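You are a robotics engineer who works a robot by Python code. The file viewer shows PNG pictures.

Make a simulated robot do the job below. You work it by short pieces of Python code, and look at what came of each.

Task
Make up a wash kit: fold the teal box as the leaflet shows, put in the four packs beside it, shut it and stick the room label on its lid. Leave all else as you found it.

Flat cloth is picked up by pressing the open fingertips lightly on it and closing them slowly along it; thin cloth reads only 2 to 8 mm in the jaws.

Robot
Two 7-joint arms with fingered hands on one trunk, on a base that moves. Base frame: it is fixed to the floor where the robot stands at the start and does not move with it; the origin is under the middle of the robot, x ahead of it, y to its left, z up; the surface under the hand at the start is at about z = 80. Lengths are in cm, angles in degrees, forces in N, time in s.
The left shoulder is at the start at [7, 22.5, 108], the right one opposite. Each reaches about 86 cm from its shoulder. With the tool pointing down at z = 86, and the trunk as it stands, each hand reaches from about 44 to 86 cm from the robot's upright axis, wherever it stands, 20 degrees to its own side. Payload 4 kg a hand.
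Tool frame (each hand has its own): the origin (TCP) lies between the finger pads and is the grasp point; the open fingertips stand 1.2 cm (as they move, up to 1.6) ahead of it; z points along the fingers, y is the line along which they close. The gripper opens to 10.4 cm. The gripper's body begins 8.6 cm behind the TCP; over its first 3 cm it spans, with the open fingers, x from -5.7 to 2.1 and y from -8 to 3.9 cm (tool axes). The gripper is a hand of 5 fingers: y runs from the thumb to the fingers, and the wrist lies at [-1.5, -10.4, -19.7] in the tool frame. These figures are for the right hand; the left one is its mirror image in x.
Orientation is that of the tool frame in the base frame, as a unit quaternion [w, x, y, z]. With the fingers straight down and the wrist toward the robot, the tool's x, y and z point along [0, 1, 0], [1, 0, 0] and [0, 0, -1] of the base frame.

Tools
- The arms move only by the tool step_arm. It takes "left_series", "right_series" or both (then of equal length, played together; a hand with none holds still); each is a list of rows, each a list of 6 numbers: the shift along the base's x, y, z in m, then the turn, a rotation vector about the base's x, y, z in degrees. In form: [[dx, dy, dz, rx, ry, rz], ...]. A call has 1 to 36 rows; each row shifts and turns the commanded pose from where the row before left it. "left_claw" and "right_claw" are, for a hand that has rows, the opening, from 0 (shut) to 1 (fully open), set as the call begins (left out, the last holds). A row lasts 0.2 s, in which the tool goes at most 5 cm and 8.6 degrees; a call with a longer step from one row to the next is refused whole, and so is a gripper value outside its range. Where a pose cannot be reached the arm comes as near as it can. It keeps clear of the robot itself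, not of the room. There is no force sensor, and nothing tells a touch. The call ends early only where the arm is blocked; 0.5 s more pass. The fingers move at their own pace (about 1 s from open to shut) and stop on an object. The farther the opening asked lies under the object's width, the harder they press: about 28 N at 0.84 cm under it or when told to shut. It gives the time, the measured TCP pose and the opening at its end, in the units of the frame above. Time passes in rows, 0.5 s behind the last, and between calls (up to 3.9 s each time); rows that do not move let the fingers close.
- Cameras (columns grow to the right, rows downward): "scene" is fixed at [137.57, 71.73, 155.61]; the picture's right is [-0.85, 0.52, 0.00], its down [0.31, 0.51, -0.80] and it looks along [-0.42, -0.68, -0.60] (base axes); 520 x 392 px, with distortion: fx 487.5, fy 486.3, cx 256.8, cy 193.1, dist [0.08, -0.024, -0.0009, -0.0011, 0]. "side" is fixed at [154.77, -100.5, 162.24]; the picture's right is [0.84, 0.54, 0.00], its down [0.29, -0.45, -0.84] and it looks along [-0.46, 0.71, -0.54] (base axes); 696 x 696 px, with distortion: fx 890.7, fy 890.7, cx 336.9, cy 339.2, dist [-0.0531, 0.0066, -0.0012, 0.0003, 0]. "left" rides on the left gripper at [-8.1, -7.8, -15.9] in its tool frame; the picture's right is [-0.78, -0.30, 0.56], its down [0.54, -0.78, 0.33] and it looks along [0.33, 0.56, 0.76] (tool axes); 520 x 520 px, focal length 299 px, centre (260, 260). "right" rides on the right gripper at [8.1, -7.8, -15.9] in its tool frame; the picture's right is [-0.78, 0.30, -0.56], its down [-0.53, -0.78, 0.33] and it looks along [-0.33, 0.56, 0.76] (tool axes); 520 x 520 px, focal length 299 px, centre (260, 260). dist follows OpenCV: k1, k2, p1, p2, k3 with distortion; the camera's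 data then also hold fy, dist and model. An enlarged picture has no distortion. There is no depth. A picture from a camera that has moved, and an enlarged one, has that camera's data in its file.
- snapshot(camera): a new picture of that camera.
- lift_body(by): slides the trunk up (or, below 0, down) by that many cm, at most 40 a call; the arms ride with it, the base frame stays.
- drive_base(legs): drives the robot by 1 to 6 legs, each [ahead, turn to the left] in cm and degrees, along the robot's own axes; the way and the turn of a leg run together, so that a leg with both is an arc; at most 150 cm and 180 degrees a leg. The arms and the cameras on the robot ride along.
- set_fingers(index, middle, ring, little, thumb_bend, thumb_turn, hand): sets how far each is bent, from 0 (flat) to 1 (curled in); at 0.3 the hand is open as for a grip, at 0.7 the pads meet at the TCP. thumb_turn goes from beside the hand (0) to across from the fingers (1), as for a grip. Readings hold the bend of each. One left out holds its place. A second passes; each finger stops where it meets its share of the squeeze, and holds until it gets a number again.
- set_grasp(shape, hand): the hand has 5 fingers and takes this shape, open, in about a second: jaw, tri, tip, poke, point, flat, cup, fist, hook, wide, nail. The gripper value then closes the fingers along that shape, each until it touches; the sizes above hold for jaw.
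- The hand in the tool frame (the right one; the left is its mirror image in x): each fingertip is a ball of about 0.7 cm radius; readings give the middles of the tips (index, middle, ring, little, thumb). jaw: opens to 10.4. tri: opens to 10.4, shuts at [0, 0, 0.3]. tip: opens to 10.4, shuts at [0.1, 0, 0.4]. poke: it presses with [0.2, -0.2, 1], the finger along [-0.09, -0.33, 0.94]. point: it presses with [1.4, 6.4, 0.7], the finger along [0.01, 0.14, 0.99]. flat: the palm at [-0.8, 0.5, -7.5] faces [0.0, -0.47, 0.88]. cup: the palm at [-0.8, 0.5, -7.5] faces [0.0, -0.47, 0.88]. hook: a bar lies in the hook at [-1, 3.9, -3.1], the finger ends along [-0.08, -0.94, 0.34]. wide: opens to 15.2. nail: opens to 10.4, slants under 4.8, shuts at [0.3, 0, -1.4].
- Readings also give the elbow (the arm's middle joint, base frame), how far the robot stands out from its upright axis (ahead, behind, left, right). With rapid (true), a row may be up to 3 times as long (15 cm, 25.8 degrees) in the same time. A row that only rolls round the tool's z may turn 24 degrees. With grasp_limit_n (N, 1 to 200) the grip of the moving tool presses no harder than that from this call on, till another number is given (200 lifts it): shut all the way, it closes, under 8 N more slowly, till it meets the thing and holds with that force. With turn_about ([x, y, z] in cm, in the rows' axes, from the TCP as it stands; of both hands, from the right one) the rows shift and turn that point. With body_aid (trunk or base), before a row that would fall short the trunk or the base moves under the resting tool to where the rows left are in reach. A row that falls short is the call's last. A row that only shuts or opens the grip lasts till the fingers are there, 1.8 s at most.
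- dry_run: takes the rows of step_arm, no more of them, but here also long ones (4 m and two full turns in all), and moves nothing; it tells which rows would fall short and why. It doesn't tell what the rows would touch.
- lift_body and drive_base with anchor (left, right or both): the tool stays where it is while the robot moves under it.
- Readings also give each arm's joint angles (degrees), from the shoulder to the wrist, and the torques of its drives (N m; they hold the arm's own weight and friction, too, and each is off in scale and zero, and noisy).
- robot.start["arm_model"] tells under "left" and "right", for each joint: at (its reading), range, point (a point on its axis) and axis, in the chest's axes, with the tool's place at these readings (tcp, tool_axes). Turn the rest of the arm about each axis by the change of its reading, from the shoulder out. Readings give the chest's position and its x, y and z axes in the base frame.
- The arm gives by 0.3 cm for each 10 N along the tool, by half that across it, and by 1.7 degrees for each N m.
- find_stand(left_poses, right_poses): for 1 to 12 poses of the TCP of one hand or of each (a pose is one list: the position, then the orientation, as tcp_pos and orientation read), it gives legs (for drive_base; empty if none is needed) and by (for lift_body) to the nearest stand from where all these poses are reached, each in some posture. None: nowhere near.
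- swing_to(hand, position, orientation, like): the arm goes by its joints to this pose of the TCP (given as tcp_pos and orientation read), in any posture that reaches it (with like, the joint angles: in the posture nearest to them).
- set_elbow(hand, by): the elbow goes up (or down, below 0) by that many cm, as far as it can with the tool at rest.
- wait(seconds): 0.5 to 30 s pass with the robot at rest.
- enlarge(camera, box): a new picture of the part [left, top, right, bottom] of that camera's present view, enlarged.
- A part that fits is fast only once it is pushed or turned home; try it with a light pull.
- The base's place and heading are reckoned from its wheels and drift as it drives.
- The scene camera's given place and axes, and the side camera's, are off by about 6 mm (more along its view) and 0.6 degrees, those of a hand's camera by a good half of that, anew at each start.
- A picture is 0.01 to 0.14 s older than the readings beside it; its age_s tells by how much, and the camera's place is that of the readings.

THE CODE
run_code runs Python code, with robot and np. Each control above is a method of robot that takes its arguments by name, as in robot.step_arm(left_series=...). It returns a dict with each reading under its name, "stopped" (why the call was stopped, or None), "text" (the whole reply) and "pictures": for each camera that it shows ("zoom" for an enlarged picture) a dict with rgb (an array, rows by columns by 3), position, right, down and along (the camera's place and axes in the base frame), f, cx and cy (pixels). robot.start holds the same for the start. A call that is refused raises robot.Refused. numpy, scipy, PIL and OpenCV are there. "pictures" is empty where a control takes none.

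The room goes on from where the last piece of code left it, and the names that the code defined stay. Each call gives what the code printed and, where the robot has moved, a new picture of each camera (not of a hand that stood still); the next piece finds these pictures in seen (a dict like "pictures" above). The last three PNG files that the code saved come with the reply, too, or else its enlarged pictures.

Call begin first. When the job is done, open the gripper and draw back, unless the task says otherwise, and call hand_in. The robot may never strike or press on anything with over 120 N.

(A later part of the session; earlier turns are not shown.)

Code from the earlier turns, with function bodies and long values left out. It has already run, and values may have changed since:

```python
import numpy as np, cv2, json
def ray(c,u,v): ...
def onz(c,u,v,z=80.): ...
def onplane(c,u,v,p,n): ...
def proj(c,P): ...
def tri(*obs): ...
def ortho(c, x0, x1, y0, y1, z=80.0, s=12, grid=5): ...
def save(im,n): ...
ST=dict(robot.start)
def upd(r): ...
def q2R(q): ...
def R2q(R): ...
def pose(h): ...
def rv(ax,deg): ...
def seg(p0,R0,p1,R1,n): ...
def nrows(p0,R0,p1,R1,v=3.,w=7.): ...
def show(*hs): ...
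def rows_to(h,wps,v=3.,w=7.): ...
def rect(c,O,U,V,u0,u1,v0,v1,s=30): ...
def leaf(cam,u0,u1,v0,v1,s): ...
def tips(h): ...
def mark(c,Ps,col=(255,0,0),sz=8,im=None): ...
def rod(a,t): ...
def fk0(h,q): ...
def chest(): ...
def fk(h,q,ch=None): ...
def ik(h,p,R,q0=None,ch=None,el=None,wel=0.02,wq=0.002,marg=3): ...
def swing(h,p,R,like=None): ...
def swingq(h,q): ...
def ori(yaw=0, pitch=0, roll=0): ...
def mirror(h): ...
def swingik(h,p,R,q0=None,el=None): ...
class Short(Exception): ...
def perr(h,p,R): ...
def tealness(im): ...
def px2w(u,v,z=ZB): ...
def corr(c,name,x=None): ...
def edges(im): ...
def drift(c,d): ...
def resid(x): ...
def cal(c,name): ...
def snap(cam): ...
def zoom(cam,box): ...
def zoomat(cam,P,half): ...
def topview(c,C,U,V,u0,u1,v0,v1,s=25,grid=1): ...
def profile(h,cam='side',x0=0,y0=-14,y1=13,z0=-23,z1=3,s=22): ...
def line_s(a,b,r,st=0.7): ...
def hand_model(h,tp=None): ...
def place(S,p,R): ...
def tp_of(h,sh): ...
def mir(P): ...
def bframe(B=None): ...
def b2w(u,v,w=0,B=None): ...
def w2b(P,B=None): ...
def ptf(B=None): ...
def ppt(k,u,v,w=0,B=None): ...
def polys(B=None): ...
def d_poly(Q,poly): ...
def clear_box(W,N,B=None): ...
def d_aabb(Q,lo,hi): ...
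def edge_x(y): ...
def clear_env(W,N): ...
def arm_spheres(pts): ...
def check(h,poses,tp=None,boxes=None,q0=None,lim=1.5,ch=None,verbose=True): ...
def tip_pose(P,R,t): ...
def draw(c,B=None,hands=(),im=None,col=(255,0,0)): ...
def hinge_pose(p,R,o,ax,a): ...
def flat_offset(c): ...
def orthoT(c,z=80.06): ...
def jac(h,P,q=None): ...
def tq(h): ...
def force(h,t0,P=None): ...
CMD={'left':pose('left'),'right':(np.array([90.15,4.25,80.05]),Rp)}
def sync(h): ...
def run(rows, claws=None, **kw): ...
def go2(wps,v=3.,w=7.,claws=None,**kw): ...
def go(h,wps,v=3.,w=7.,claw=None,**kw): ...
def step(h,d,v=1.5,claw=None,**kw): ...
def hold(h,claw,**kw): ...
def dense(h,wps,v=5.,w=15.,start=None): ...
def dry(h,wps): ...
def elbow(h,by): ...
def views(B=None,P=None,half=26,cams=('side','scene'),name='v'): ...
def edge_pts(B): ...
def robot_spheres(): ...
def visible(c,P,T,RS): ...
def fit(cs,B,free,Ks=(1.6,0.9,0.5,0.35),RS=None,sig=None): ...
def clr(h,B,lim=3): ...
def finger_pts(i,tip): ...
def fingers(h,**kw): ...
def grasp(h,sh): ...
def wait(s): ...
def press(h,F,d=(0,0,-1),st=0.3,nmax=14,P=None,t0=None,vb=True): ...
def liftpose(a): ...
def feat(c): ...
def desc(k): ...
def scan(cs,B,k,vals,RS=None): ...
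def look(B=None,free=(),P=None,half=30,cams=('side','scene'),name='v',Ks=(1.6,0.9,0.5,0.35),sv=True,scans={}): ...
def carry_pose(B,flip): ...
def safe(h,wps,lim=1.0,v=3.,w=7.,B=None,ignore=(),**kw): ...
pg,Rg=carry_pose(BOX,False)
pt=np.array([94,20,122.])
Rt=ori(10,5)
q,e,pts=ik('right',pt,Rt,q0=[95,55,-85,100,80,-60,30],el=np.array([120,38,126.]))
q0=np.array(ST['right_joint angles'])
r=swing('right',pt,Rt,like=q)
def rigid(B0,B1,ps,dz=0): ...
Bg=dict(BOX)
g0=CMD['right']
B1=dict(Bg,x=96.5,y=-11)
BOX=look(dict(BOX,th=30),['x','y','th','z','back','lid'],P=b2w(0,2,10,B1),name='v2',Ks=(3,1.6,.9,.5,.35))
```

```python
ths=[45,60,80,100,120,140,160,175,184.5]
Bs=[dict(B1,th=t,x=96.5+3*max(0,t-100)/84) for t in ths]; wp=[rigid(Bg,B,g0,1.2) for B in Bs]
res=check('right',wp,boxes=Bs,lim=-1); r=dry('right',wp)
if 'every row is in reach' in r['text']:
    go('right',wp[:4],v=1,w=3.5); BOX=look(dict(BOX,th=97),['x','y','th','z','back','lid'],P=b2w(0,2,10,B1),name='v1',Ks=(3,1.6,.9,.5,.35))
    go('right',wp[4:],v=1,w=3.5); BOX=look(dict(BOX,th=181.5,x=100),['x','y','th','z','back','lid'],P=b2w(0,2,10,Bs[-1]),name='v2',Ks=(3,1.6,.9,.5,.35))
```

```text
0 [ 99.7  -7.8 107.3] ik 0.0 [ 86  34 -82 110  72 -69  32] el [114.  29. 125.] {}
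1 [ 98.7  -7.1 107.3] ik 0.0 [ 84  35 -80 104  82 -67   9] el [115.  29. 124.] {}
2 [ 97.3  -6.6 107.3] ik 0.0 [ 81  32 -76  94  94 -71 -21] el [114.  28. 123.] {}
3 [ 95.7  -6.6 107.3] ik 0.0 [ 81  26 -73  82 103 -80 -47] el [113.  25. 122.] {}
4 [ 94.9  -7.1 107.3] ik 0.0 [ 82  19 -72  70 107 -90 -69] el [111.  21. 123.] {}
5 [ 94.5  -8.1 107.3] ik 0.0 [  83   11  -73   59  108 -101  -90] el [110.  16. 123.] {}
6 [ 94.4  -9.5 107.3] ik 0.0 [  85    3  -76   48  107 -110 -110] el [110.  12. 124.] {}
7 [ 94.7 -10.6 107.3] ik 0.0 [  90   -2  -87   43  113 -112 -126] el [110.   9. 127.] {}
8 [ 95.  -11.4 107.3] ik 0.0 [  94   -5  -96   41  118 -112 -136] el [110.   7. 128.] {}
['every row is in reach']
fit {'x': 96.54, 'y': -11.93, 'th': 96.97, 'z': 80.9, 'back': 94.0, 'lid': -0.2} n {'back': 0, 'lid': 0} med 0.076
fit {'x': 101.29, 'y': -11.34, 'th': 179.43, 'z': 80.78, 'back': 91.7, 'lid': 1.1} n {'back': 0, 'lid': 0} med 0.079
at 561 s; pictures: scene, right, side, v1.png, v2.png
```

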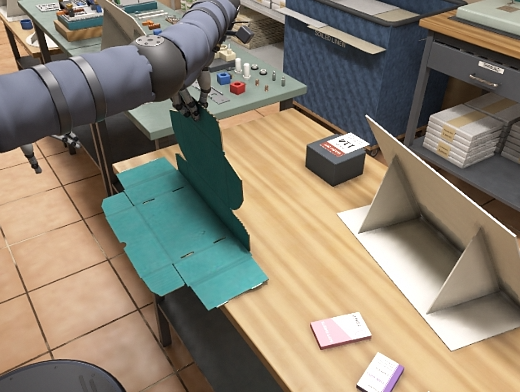

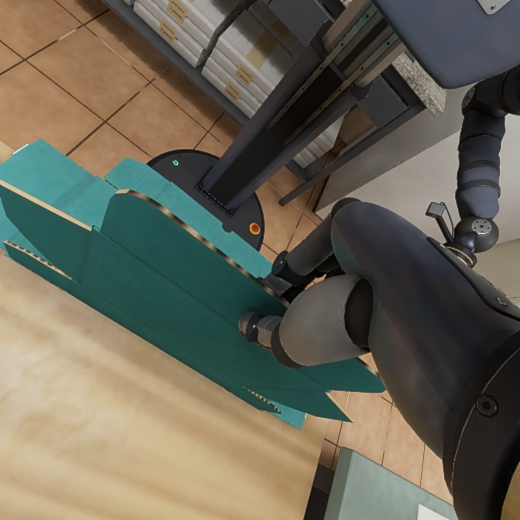

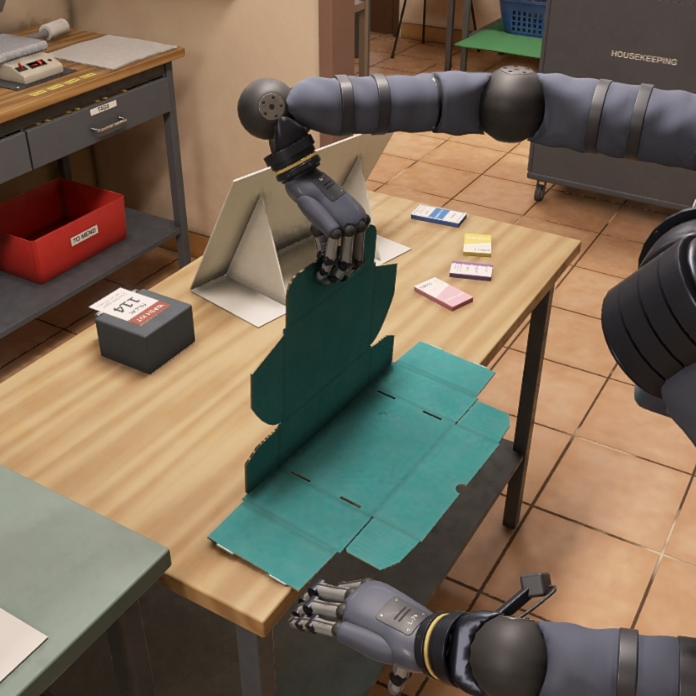

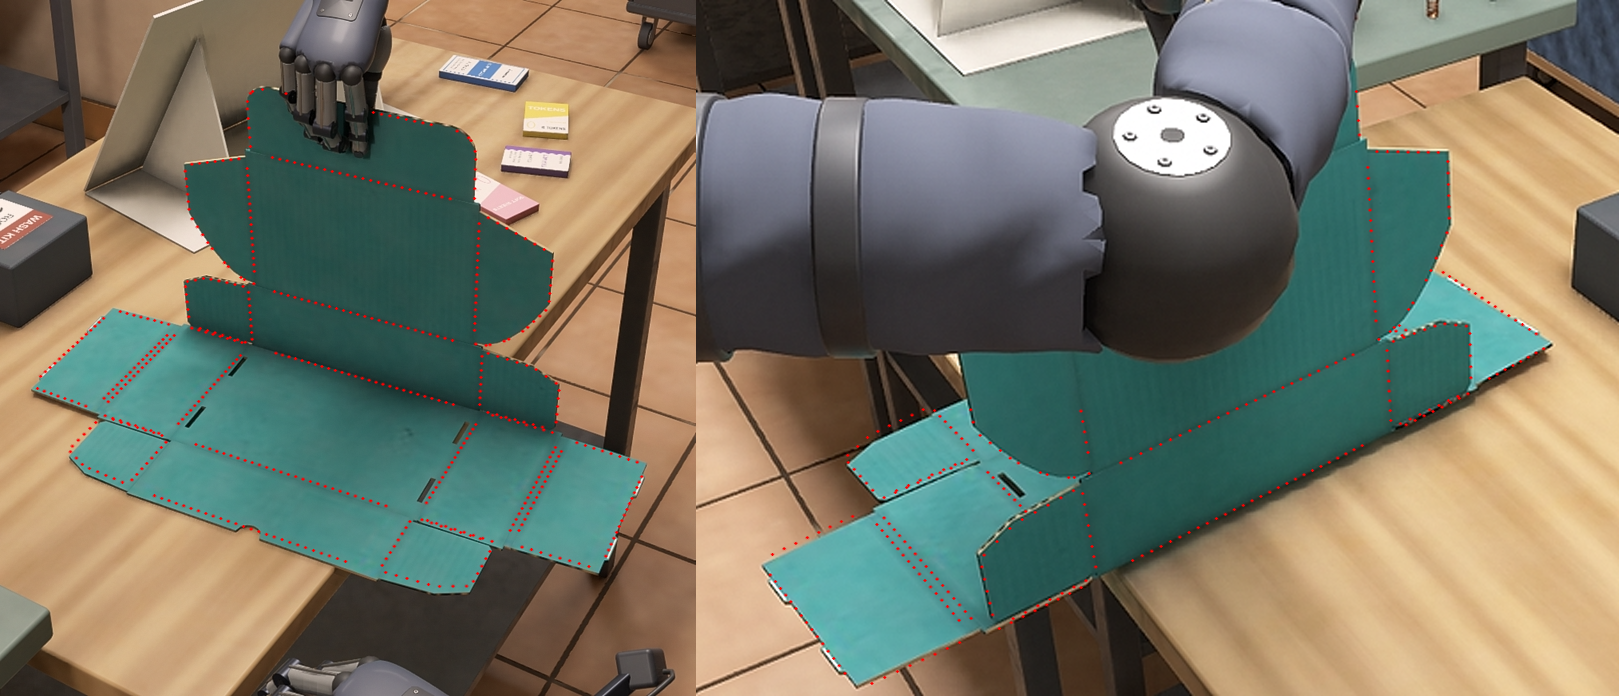

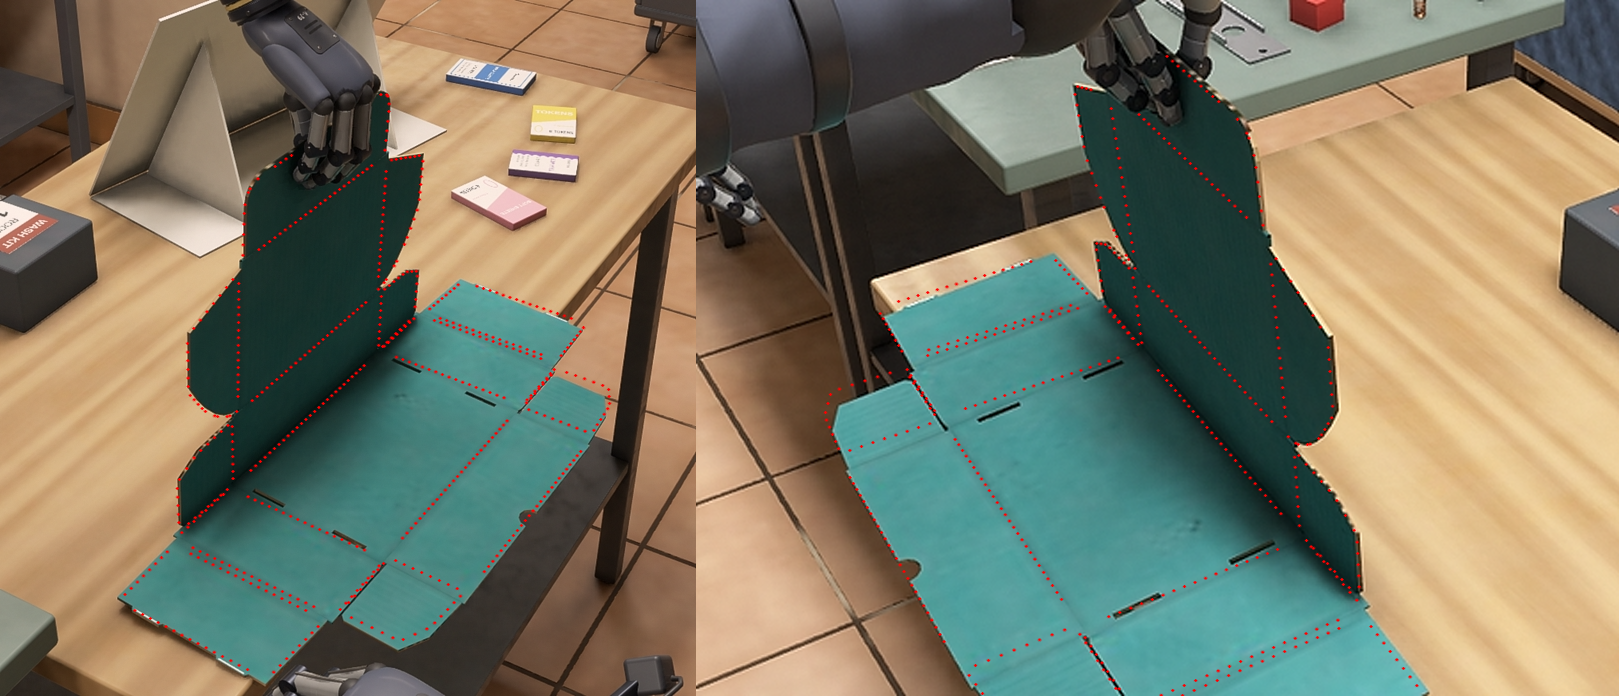

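```python
Bf=dict(B1,th=186.3,x=99.3,y=-10.7)
go('right',[rigid(Bg,Bf,g0,1.2),rigid(Bg,Bf,g0,0.05)],v=0.5,w=2)
hold('right',0.15,grasp_limit_n=200); hold('right',0.45)
step('right',[0,0,8],v=2.5)
p=CMD['right'][0]
safe('right',[(p+[0,4,2],ori(140,0)),(p+[0,9,2],ori(95,0)),(p+[4,16,0],ori(50,0)),([108,14,102],ori(35,10))],B=dict(BOX,z=80))
show('right')
BOX=look(dict(BOX,z=80.,back=95,lid=3),['x','y','th','back','lid','tuck','front','ebP','ebM'],P=b2w(0,0,8),Ks=(2.5,1.6,.9,.5,.35))
```

```text
right [108.02  13.89 102.01] z [-0.14 -0.1  -0.98] y [-0.81 -0.57  0.17] w 4.63 J [113.0, 88.0, -129.4, 136.3, 59.8, -33.4, 25.3] el [139.72, 44.61, 126.54]
fit {'x': 100.98, 'y': -10.81, 'th': 181.27, 'back': 92.3, 'lid': 0.8, 'tuck': -1.0, 'front': 0.4, 'ebP': 2.0, 'ebM': 1.9} n {'back': 0, 'lid': 0, 'tuck': 68, 'front': 31, 'ebP': 39, 'ebM': 20} med 0.04
at 576 s; pictures: scene, right, side, v.png
```

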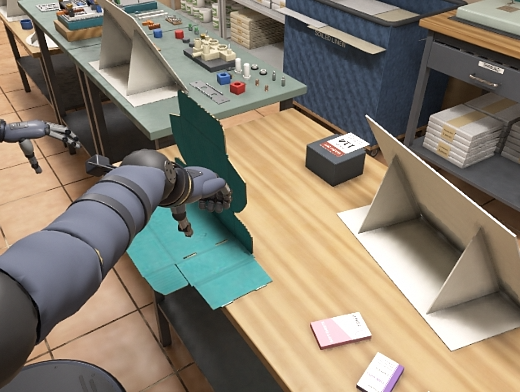

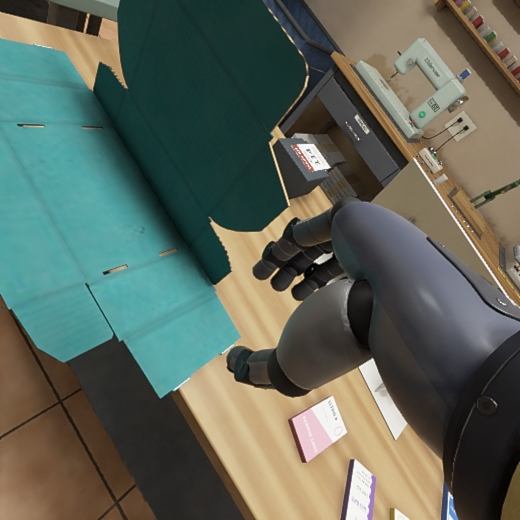

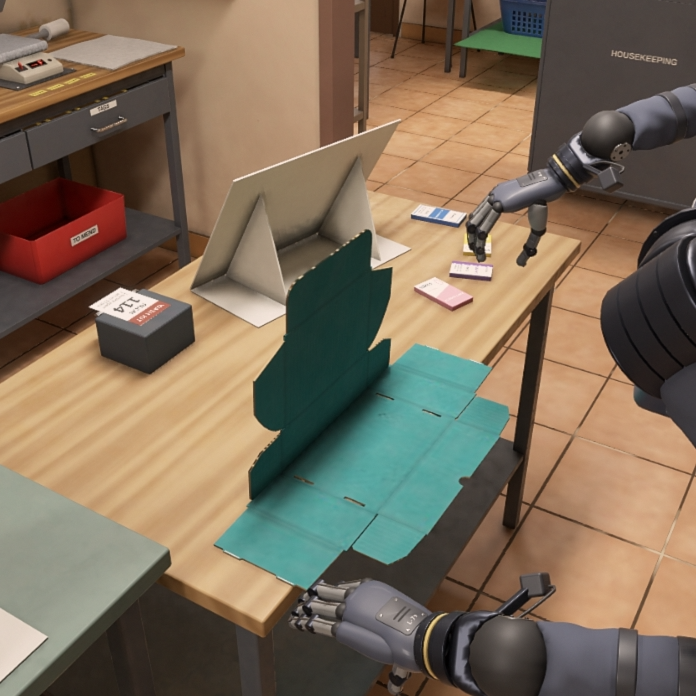

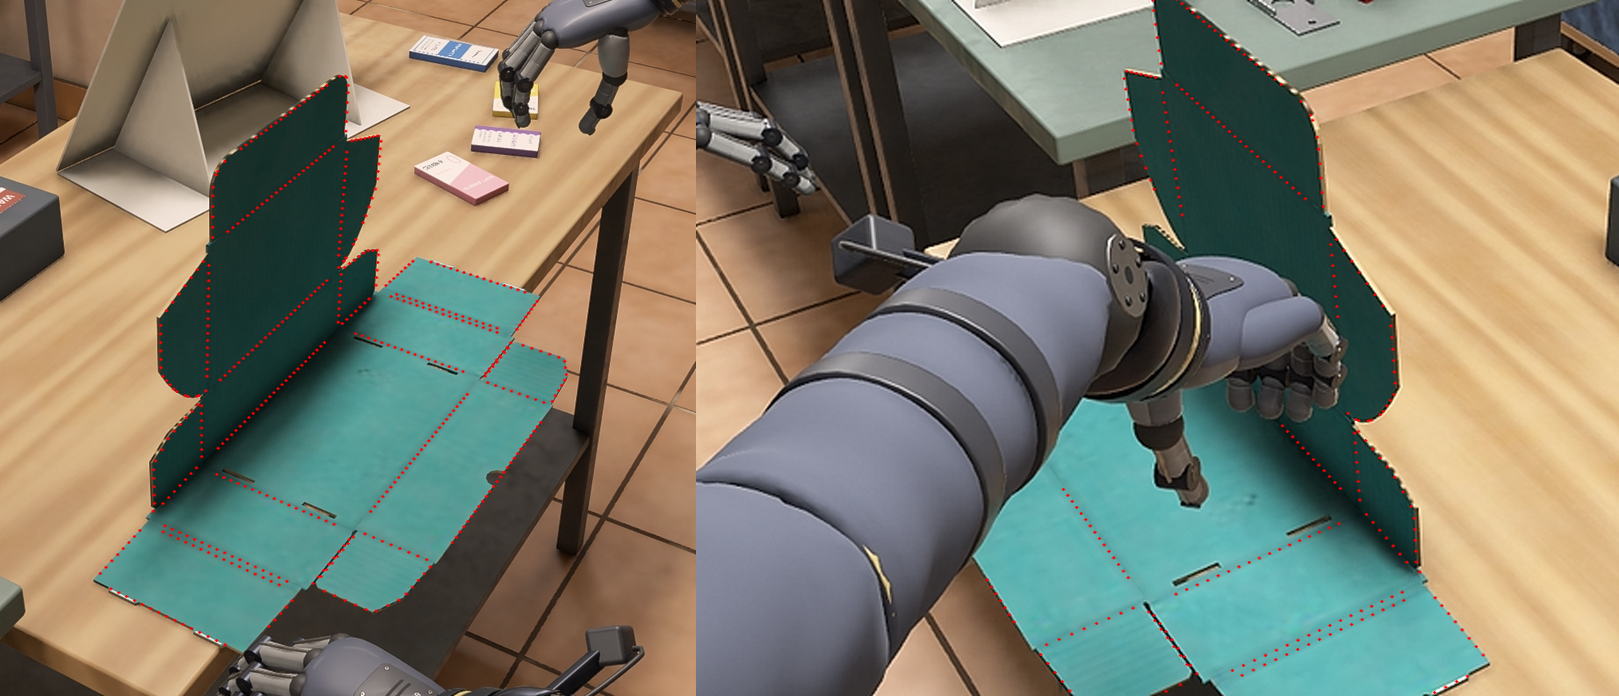

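```python
safe('right',[([104,12,100],ori(45,15))]); elbow('right',-18)
r=upd(robot.lift_body(by=-9,anchor='both')); sync('left');sync('right'); show()
grasp('right','poke'); grasp('left','poke'); fingers('left',index=0.0); wait(1); print(ST['left_fingertips'])
tr=np.array(ST['right_fingertips'][0]); Rp=ori(72,22); pin=tip_pose(b2w(4.5,0.3,0.87),Rp,tr)
r=check('right',[pin]*3,boxes=[dict(BOX,front=a) for a in(0,90,118)],lim=2.5)
tl=np.array(ST['left_fingertips'][0])
def front_pose(a,r=5.3,u=0):
    B=dict(BOX,front=a); k=np.clip(a/90,0,1)
    return tip_pose(ppt('front',u,-7.7-r,-0.85,B),ori(-35,42-22*k),tl)
As=[-10,0,20,45,70,90,115]
r=check('left',[front_pose(a) for a in As],boxes=[dict(BOX,front=max(a,0)) for a in As],lim=2)
```

```text
left [120.12 -45.83  86.18] z [-0.43  0.04 -0.9 ] y [-0.9   0.08  0.43] w 9.57 J [-52.9, 9.1, 39.7, 142.5, 64.0, -40.6, -31.7] el [167.37, -40.08, 96.5]
right [104.28  12.19 100.22] z [-0.19 -0.18 -0.97] y [-0.69 -0.68  0.26] w 4.63 J [16.7, 61.7, -5.1, 129.0, 79.1, -64.8, -3.9] el [136.39, 40.66, 102.91]
[[-0.81, 4.93, 0.62], [0.97, -0.38, -4.73], [2.47, -0.71, -5.52], [3.72, -0.9, -5.96], [-0.67, -0.18, -4.15]]
0 [100.5  -6.1  81.2] ik 0.0 [ 21  29 -32 100  75 -56 -47] el [131.  27.  91.] {'table': (0.3, 'index3'), 'base': (0.07, 'index3'), 'back': (2.26, 'little1'), 'lid': (1.87, 'palm')}
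1 [100.5  -6.1  81.2] ik 0.0 [ 21  29 -32 100  75 -56 -47] el [131.  27.  91.] {'table': (0.3, 'index3'), 'base': (0.07, 'index3'), 'back': (2.26, 'little1'), 'lid': (1.87, 'palm')}
2 [100.5  -6.1  81.2] ik 0.0 [ 21  29 -32 100  75 -56 -47] el [131.  27.  91.] {'table': (0.3, 'index3'), 'base': (0.07, 'index3'), 'front': (-0.44, 'thumb0'), 'back': (2.26, 'little1'), 'lid': (1.87, 'palm'), 'efP': (0.29, 'thumb0')}
0 [116.6 -13.5  75.4] ik 0.0 [-42  -9  -7 118  79 -32 -97] el [163. -28.  92.] {'front': (-0.85, 'middle1')}
1 [116.9 -13.5  76.3] ik 0.0 [-43  -9  -7 120  77 -33 -95] el [163. -28.  92.] {'front': (-0.63, 'index2')}
2 [117.  -13.7  78.5] ik 0.0 [-44 -16  -5 127  58 -41 -82] el [163. -24.  94.] {'front': (-0.72, 'index2')}
3 [116.3 -13.8  81.1] ik 0.0 [-42 -20  -7 135  38 -49 -66] el [162. -22.  93.] {'front': (-0.31, 'middle1')}
4 [114.7 -14.   83.2] ik 0.0 [-35 -20 -11 139  22 -59 -51] el [159. -22.  91.] {'front': (0.05, 'index3')}
5 [113.  -14.1  84.2] ik 0.0 [-28 -20 -12 139  12 -68 -43] el [155. -22.  89.] {'front': (0.05, 'index3')}
6 [110.7 -14.1  84.1] ik 0.0 [-22 -20 -11 136  13 -70 -41] el [152. -22.  88.] {'front': (0.05, 'index3')}
at 590 s; pictures: scene, right, left, side
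```

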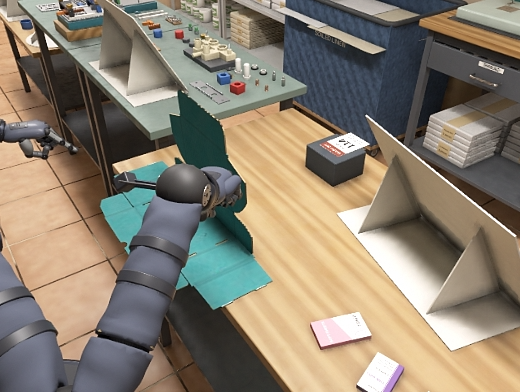

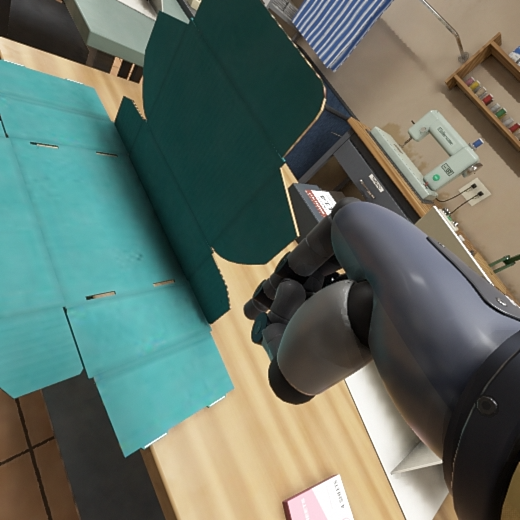

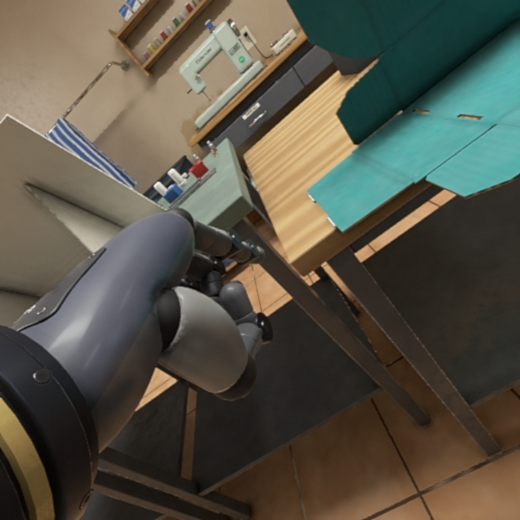

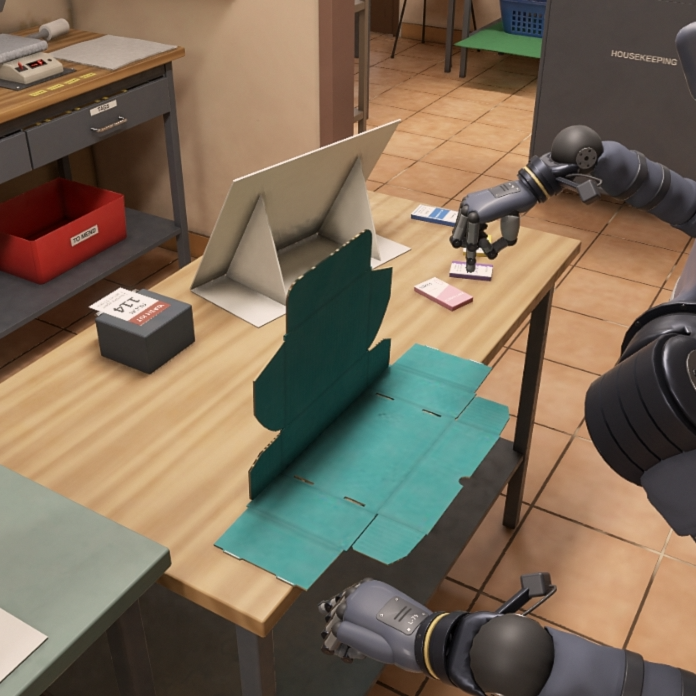

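```python
print(ST['left_fingertips'],ST['left_bend']); wait(1); print(ST['left_fingertips'][0])
for i in range(2):
    fingers('left',index=0.0); print(ST['left_fingertips'][0],ST['left_bend'])
wait(1); print(ST['left_fingertips'])
Rp=ori(88,20); pin=tip_pose(b2w(4.5,0.6,0.87),Rp,tr)
r=check('right',[pin]*3,boxes=[dict(BOX,front=a) for a in(0,90,116)],lim=2.5)
tl=np.array(ST['left_fingertips'][0])
def front_pose(a,r=5.3,u=0):
    B=dict(BOX,front=a); k=np.clip(a/90,0,1)
    return tip_pose(ppt('front',u,-7.7-r,-0.85,B),ori(-50,45-25*k),tl)
r=check('left',[front_pose(a) for a in As],boxes=[dict(BOX,front=max(a,0)) for a in As],lim=2,q0=[-20,30,0,130,80,-40,-60])
```

```text
[[-0.81, 4.93, 0.62], [0.97, -0.38, -4.73], [2.47, -0.71, -5.52], [3.72, -0.9, -5.96], [-0.67, -0.18, -4.15]] [0.35, 0.93, 0.95, 0.95, 1.0, 0.99]
[-0.85, 6.43, 0.07]
[-1.01, 8.06, -0.96] [0.13, 0.93, 0.95, 0.95, 1.0, 0.99]
[-1.23, 9.63, -2.42] [0.0, 0.93, 0.95, 0.95, 1.0, 0.99]
[[-1.22, 9.83, -2.69], [0.97, -0.38, -4.73], [2.47, -0.71, -5.52], [3.72, -0.9, -5.96], [-0.67, -0.18, -4.15]]
0 [100.1  -6.2  81.2] ik 0.0 [ 28  24 -32  89  84 -72 -62] el [127.  24.  92.] {'table': (0.3, 'index3'), 'base': (0.07, 'index3'), 'back': (1.55, 'little1'), 'lid': (0.8, 'palm'), 'dustP': (0.94, 'cuff')}
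1 [100.1  -6.2  81.2] ik 0.0 [ 28  24 -32  89  84 -72 -62] el [127.  24.  92.] {'table': (0.3, 'index3'), 'base': (0.07, 'index3'), 'back': (1.55, 'little1'), 'lid': (0.8, 'palm'), 'dustP': (0.94, 'cuff')}
2 [100.1  -6.2  81.2] ik 0.0 [ 28  24 -32  89  84 -72 -62] el [127.  24.  92.] {'table': (0.3, 'index3'), 'base': (0.07, 'index3'), 'front': (1.79, 'thumb0'), 'back': (1.55, 'little1'), 'lid': (0.8, 'palm'), 'efP': (1.91, 'thumb0'), 'dustP': (0.94, 'cuff')}
0 [116.1 -15.2  69.4] ik 0.0 [ -30    3   -4  101   99  -45 -109] el [157. -35.  88.] {'front': (0.96, 'index3'), 'efM': (1.51, 'palm')}
1 [116.3 -15.2  70.3] ik 0.0 [ -31    3   -4  103   98  -44 -108] el [158. -35.  88.] {'front': (0.05, 'index3'), 'efM': (0.62, 'palm')}
2 [116.8 -15.8  72.7] ik 0.0 [-33   5  -5 113  83 -42 -91] el [159. -36.  89.] {'front': (0.05, 'index3'), 'efM': (0.32, 'palm')}
3 [116.5 -16.6  75.6] ik 0.0 [-33   2  -3 123  63 -49 -72] el [159. -35.  89.] {'front': (0.05, 'index3'), 'efM': (0.16, 'palm')}
4 [115.3 -17.3  78. ] ik 0.0 [-29   0  -3 129  48 -60 -58] el [157. -33.  88.] {'front': (0.05, 'index3'), 'efM': (0.66, 'palm')}
5 [113.9 -17.8  79.4] ik 0.0 [-23  -2  -3 131  39 -69 -49] el [153. -32.  86.] {'front': (0.05, 'index3'), 'efM': (1.51, 'palm')}
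6 [111.6 -17.8  79.3] ik 0.0 [-18  -2  -3 128  39 -70 -49] el [151. -32.  86.] {'front': (0.05, 'index3'), 'efM': (1.48, 'little2')}
at 595 s; pictures: scene, left, side
```

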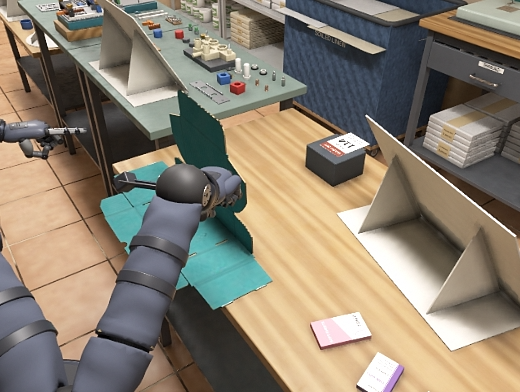

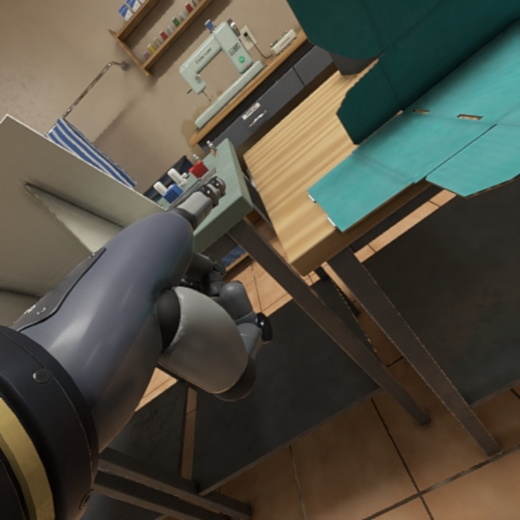

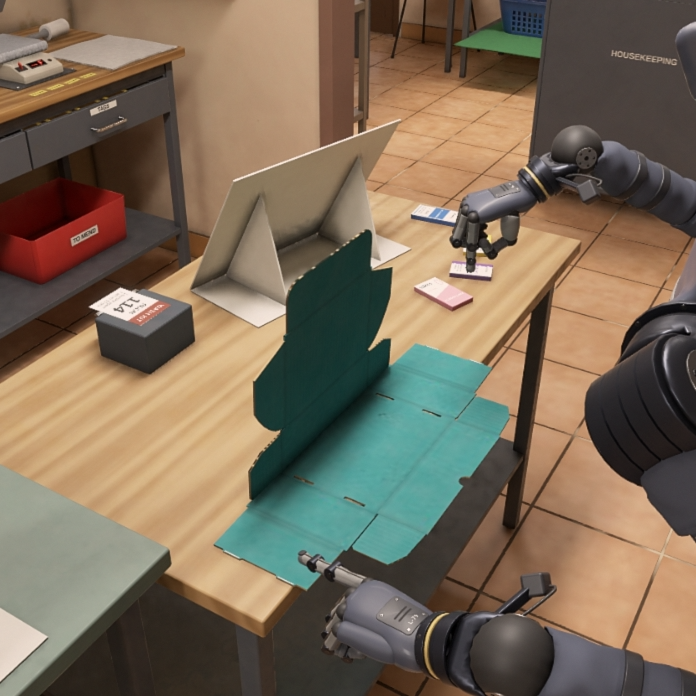

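```python
Rp=ori(84,20); pin=tip_pose(b2w(4.5,0.3,0.87+0.7),Rp,tr)
safe('right',[(pin[0]+[3,5,8],Rp),(pin[0]+[0,0,2],Rp),pin],lim=0.5,v=2)
t0=press('right',15,vb=False); print(tips('right')[0],force('right',t0))
def front_pose(a,r=5.3,u=2.5):
    B=dict(BOX,front=a); k=np.clip(a/90,0,1)
    return tip_pose(ppt('front',u,-7.7-r,-0.85,B),ori(-44,48-26*k),tl)
ps=front_pose(-15)
wp=[([122,-36,72],ori(-30,45)),(ps[0]+[4,-6,-1.5],ps[1]),ps]
safe('left',wp,lim=0.8); show('left')
go('left',[front_pose(a) for a in(0,10,20,30,40,50,60)],v=1,w=3)
BOX=look(dict(BOX,front=55),['x','y','th','front','efP','efM'],P=b2w(0,-3,4),half=24,scans={'front':(35,70)})
```

```text
[100.46  -6.28  80.96] [-0.66  2.02 17.72]
left [115.95 -12.27  68.52] z [-0.53  0.51 -0.67] y [-0.49  0.46  0.74] w 8.64 J [-28.7, 8.4, -17.2, 96.6, 123.3, -29.2, -130.4] el [156.5, -37.55, 87.82]
scan front 51.0 17.4 next 5.8
fit {'x': 100.94, 'y': -10.39, 'th': 180.59, 'front': 50.2, 'efP': -0.3, 'efM': 0.4} n {'front': 52, 'efP': 17, 'efM': 31} med 0.037
at 610 s; pictures: scene, right, left, side, v.png
```

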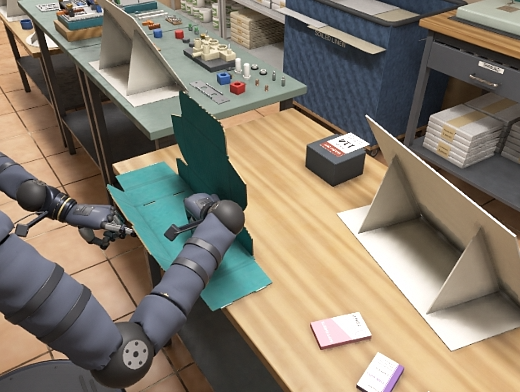

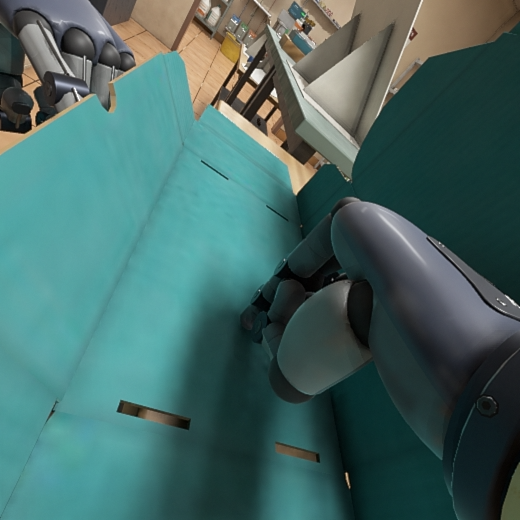

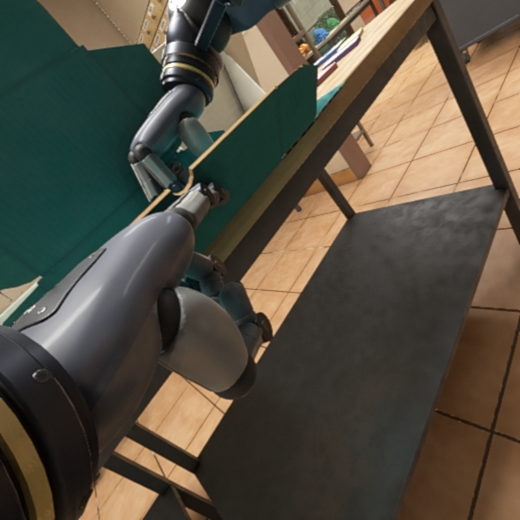

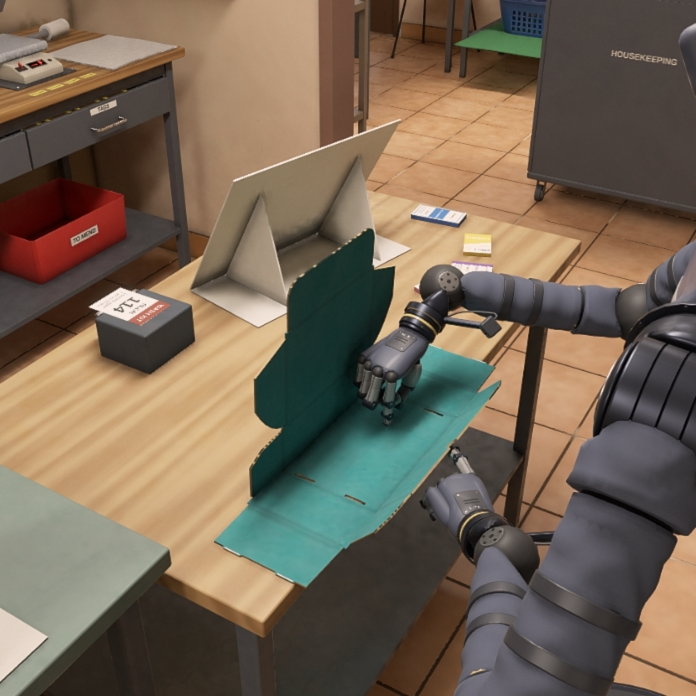

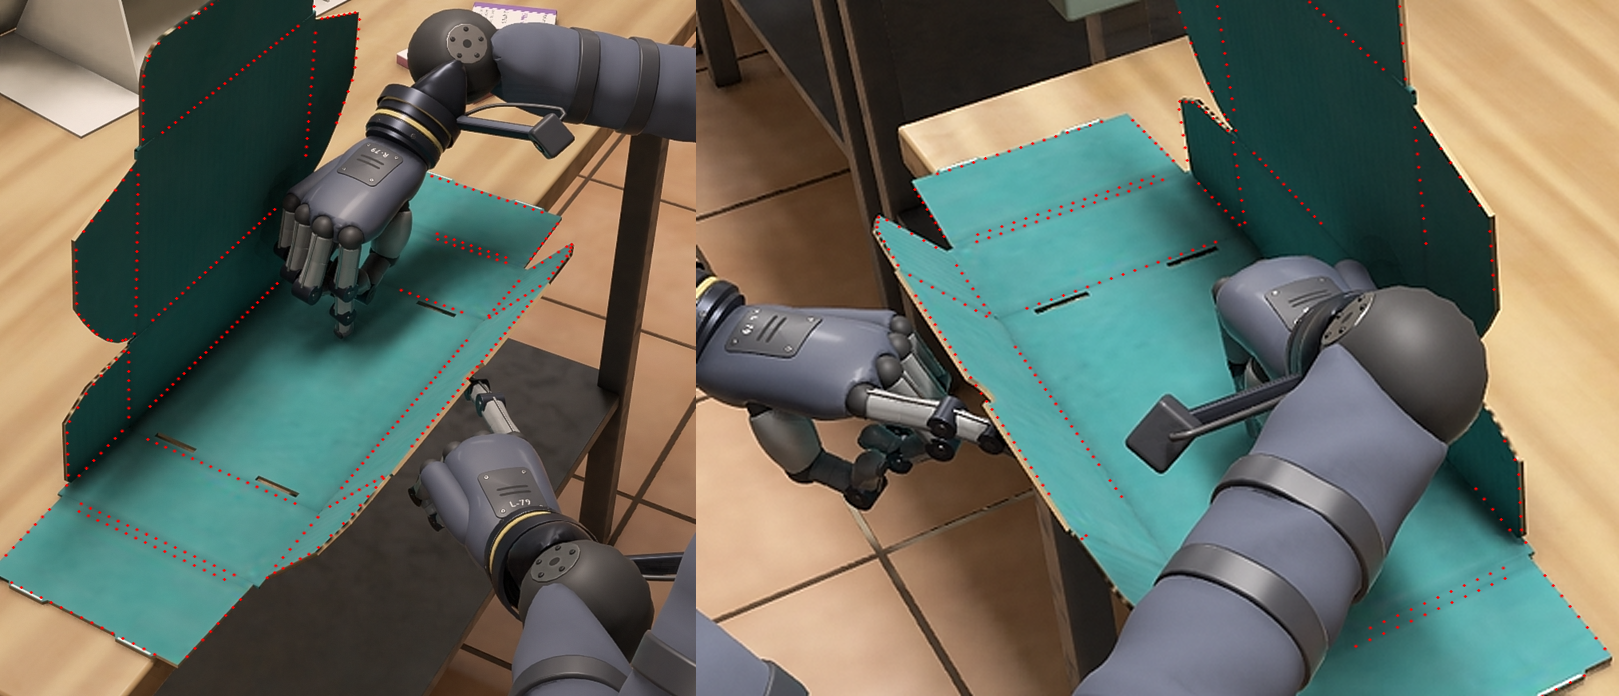

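```python
print(ST['left_fingertips'][0])
go('left',[front_pose(a) for a in(70,80,90,100,108)],v=1,w=3)
BOX=look(BOX,['x','y','th','front','back'],P=b2w(0,-3,4),half=24,scans={'front':(80,115)}); print(ST['left_fingertips'][0],w2b(tips('left')[0]),force('right',t0))
a=108
while BOX['front']<110.5 and a<135:
    a+=min(8,112.5-BOX['front']); go('left',[front_pose(a)],v=1,w=3)
    BOX=look(dict(BOX,front=BOX['front']+4),['x','y','th','front'],P=b2w(0,-3,4),half=24); print(a,w2b(tips('left')[0]))
wait(15)
BOX=look(BOX,['x','y','th','front'],P=b2w(0,-3,4),half=24,name='v1')
go('left',[front_pose(a) for a in(110,100,90,80,72)],v=1,w=3)
BOX=look(BOX,['x','y','th','front','back','lid'],P=b2w(0,-3,4),half=24,scans={'front':(70,105)},name='v2')
```

```text
[-0.98, 9.45, -2.18]
scan front 102.0 22.0 next 7.8
fit {'x': 100.98, 'y': -10.38, 'th': 180.62, 'front': 99.7, 'back': 92.2} n {'front': 46, 'back': 0} med 0.042
[-1.75, 9.47, -2.4] [ 2.54 -7.79  4.91] [-0.89 -2.47 18.38]
fit {'x': 100.98, 'y': -10.38, 'th': 180.6, 'front': 105.5} n {'front': 46} med 0.049
116 [ 2.74 -7.36  3.89]
fit {'x': 100.98, 'y': -10.39, 'th': 180.6, 'front': 111.0} n {'front': 44} med 0.038
123.0453417692452 [ 3.03 -6.19  5.74]
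fit {'x': 100.98, 'y': -10.4, 'th': 180.59, 'front': 117.7} n {'front': 43} med 0.039
scan front 94.0 22.6 next 13.8
fit {'x': 100.98, 'y': -10.38, 'th': 180.58, 'front': 94.5, 'back': 92.1, 'lid': 1.1} n {'front': 46, 'back': 0, 'lid': 0} med 0.031
at 633 s; pictures: scene, left, side, v.png, v1.png, v2.png
```

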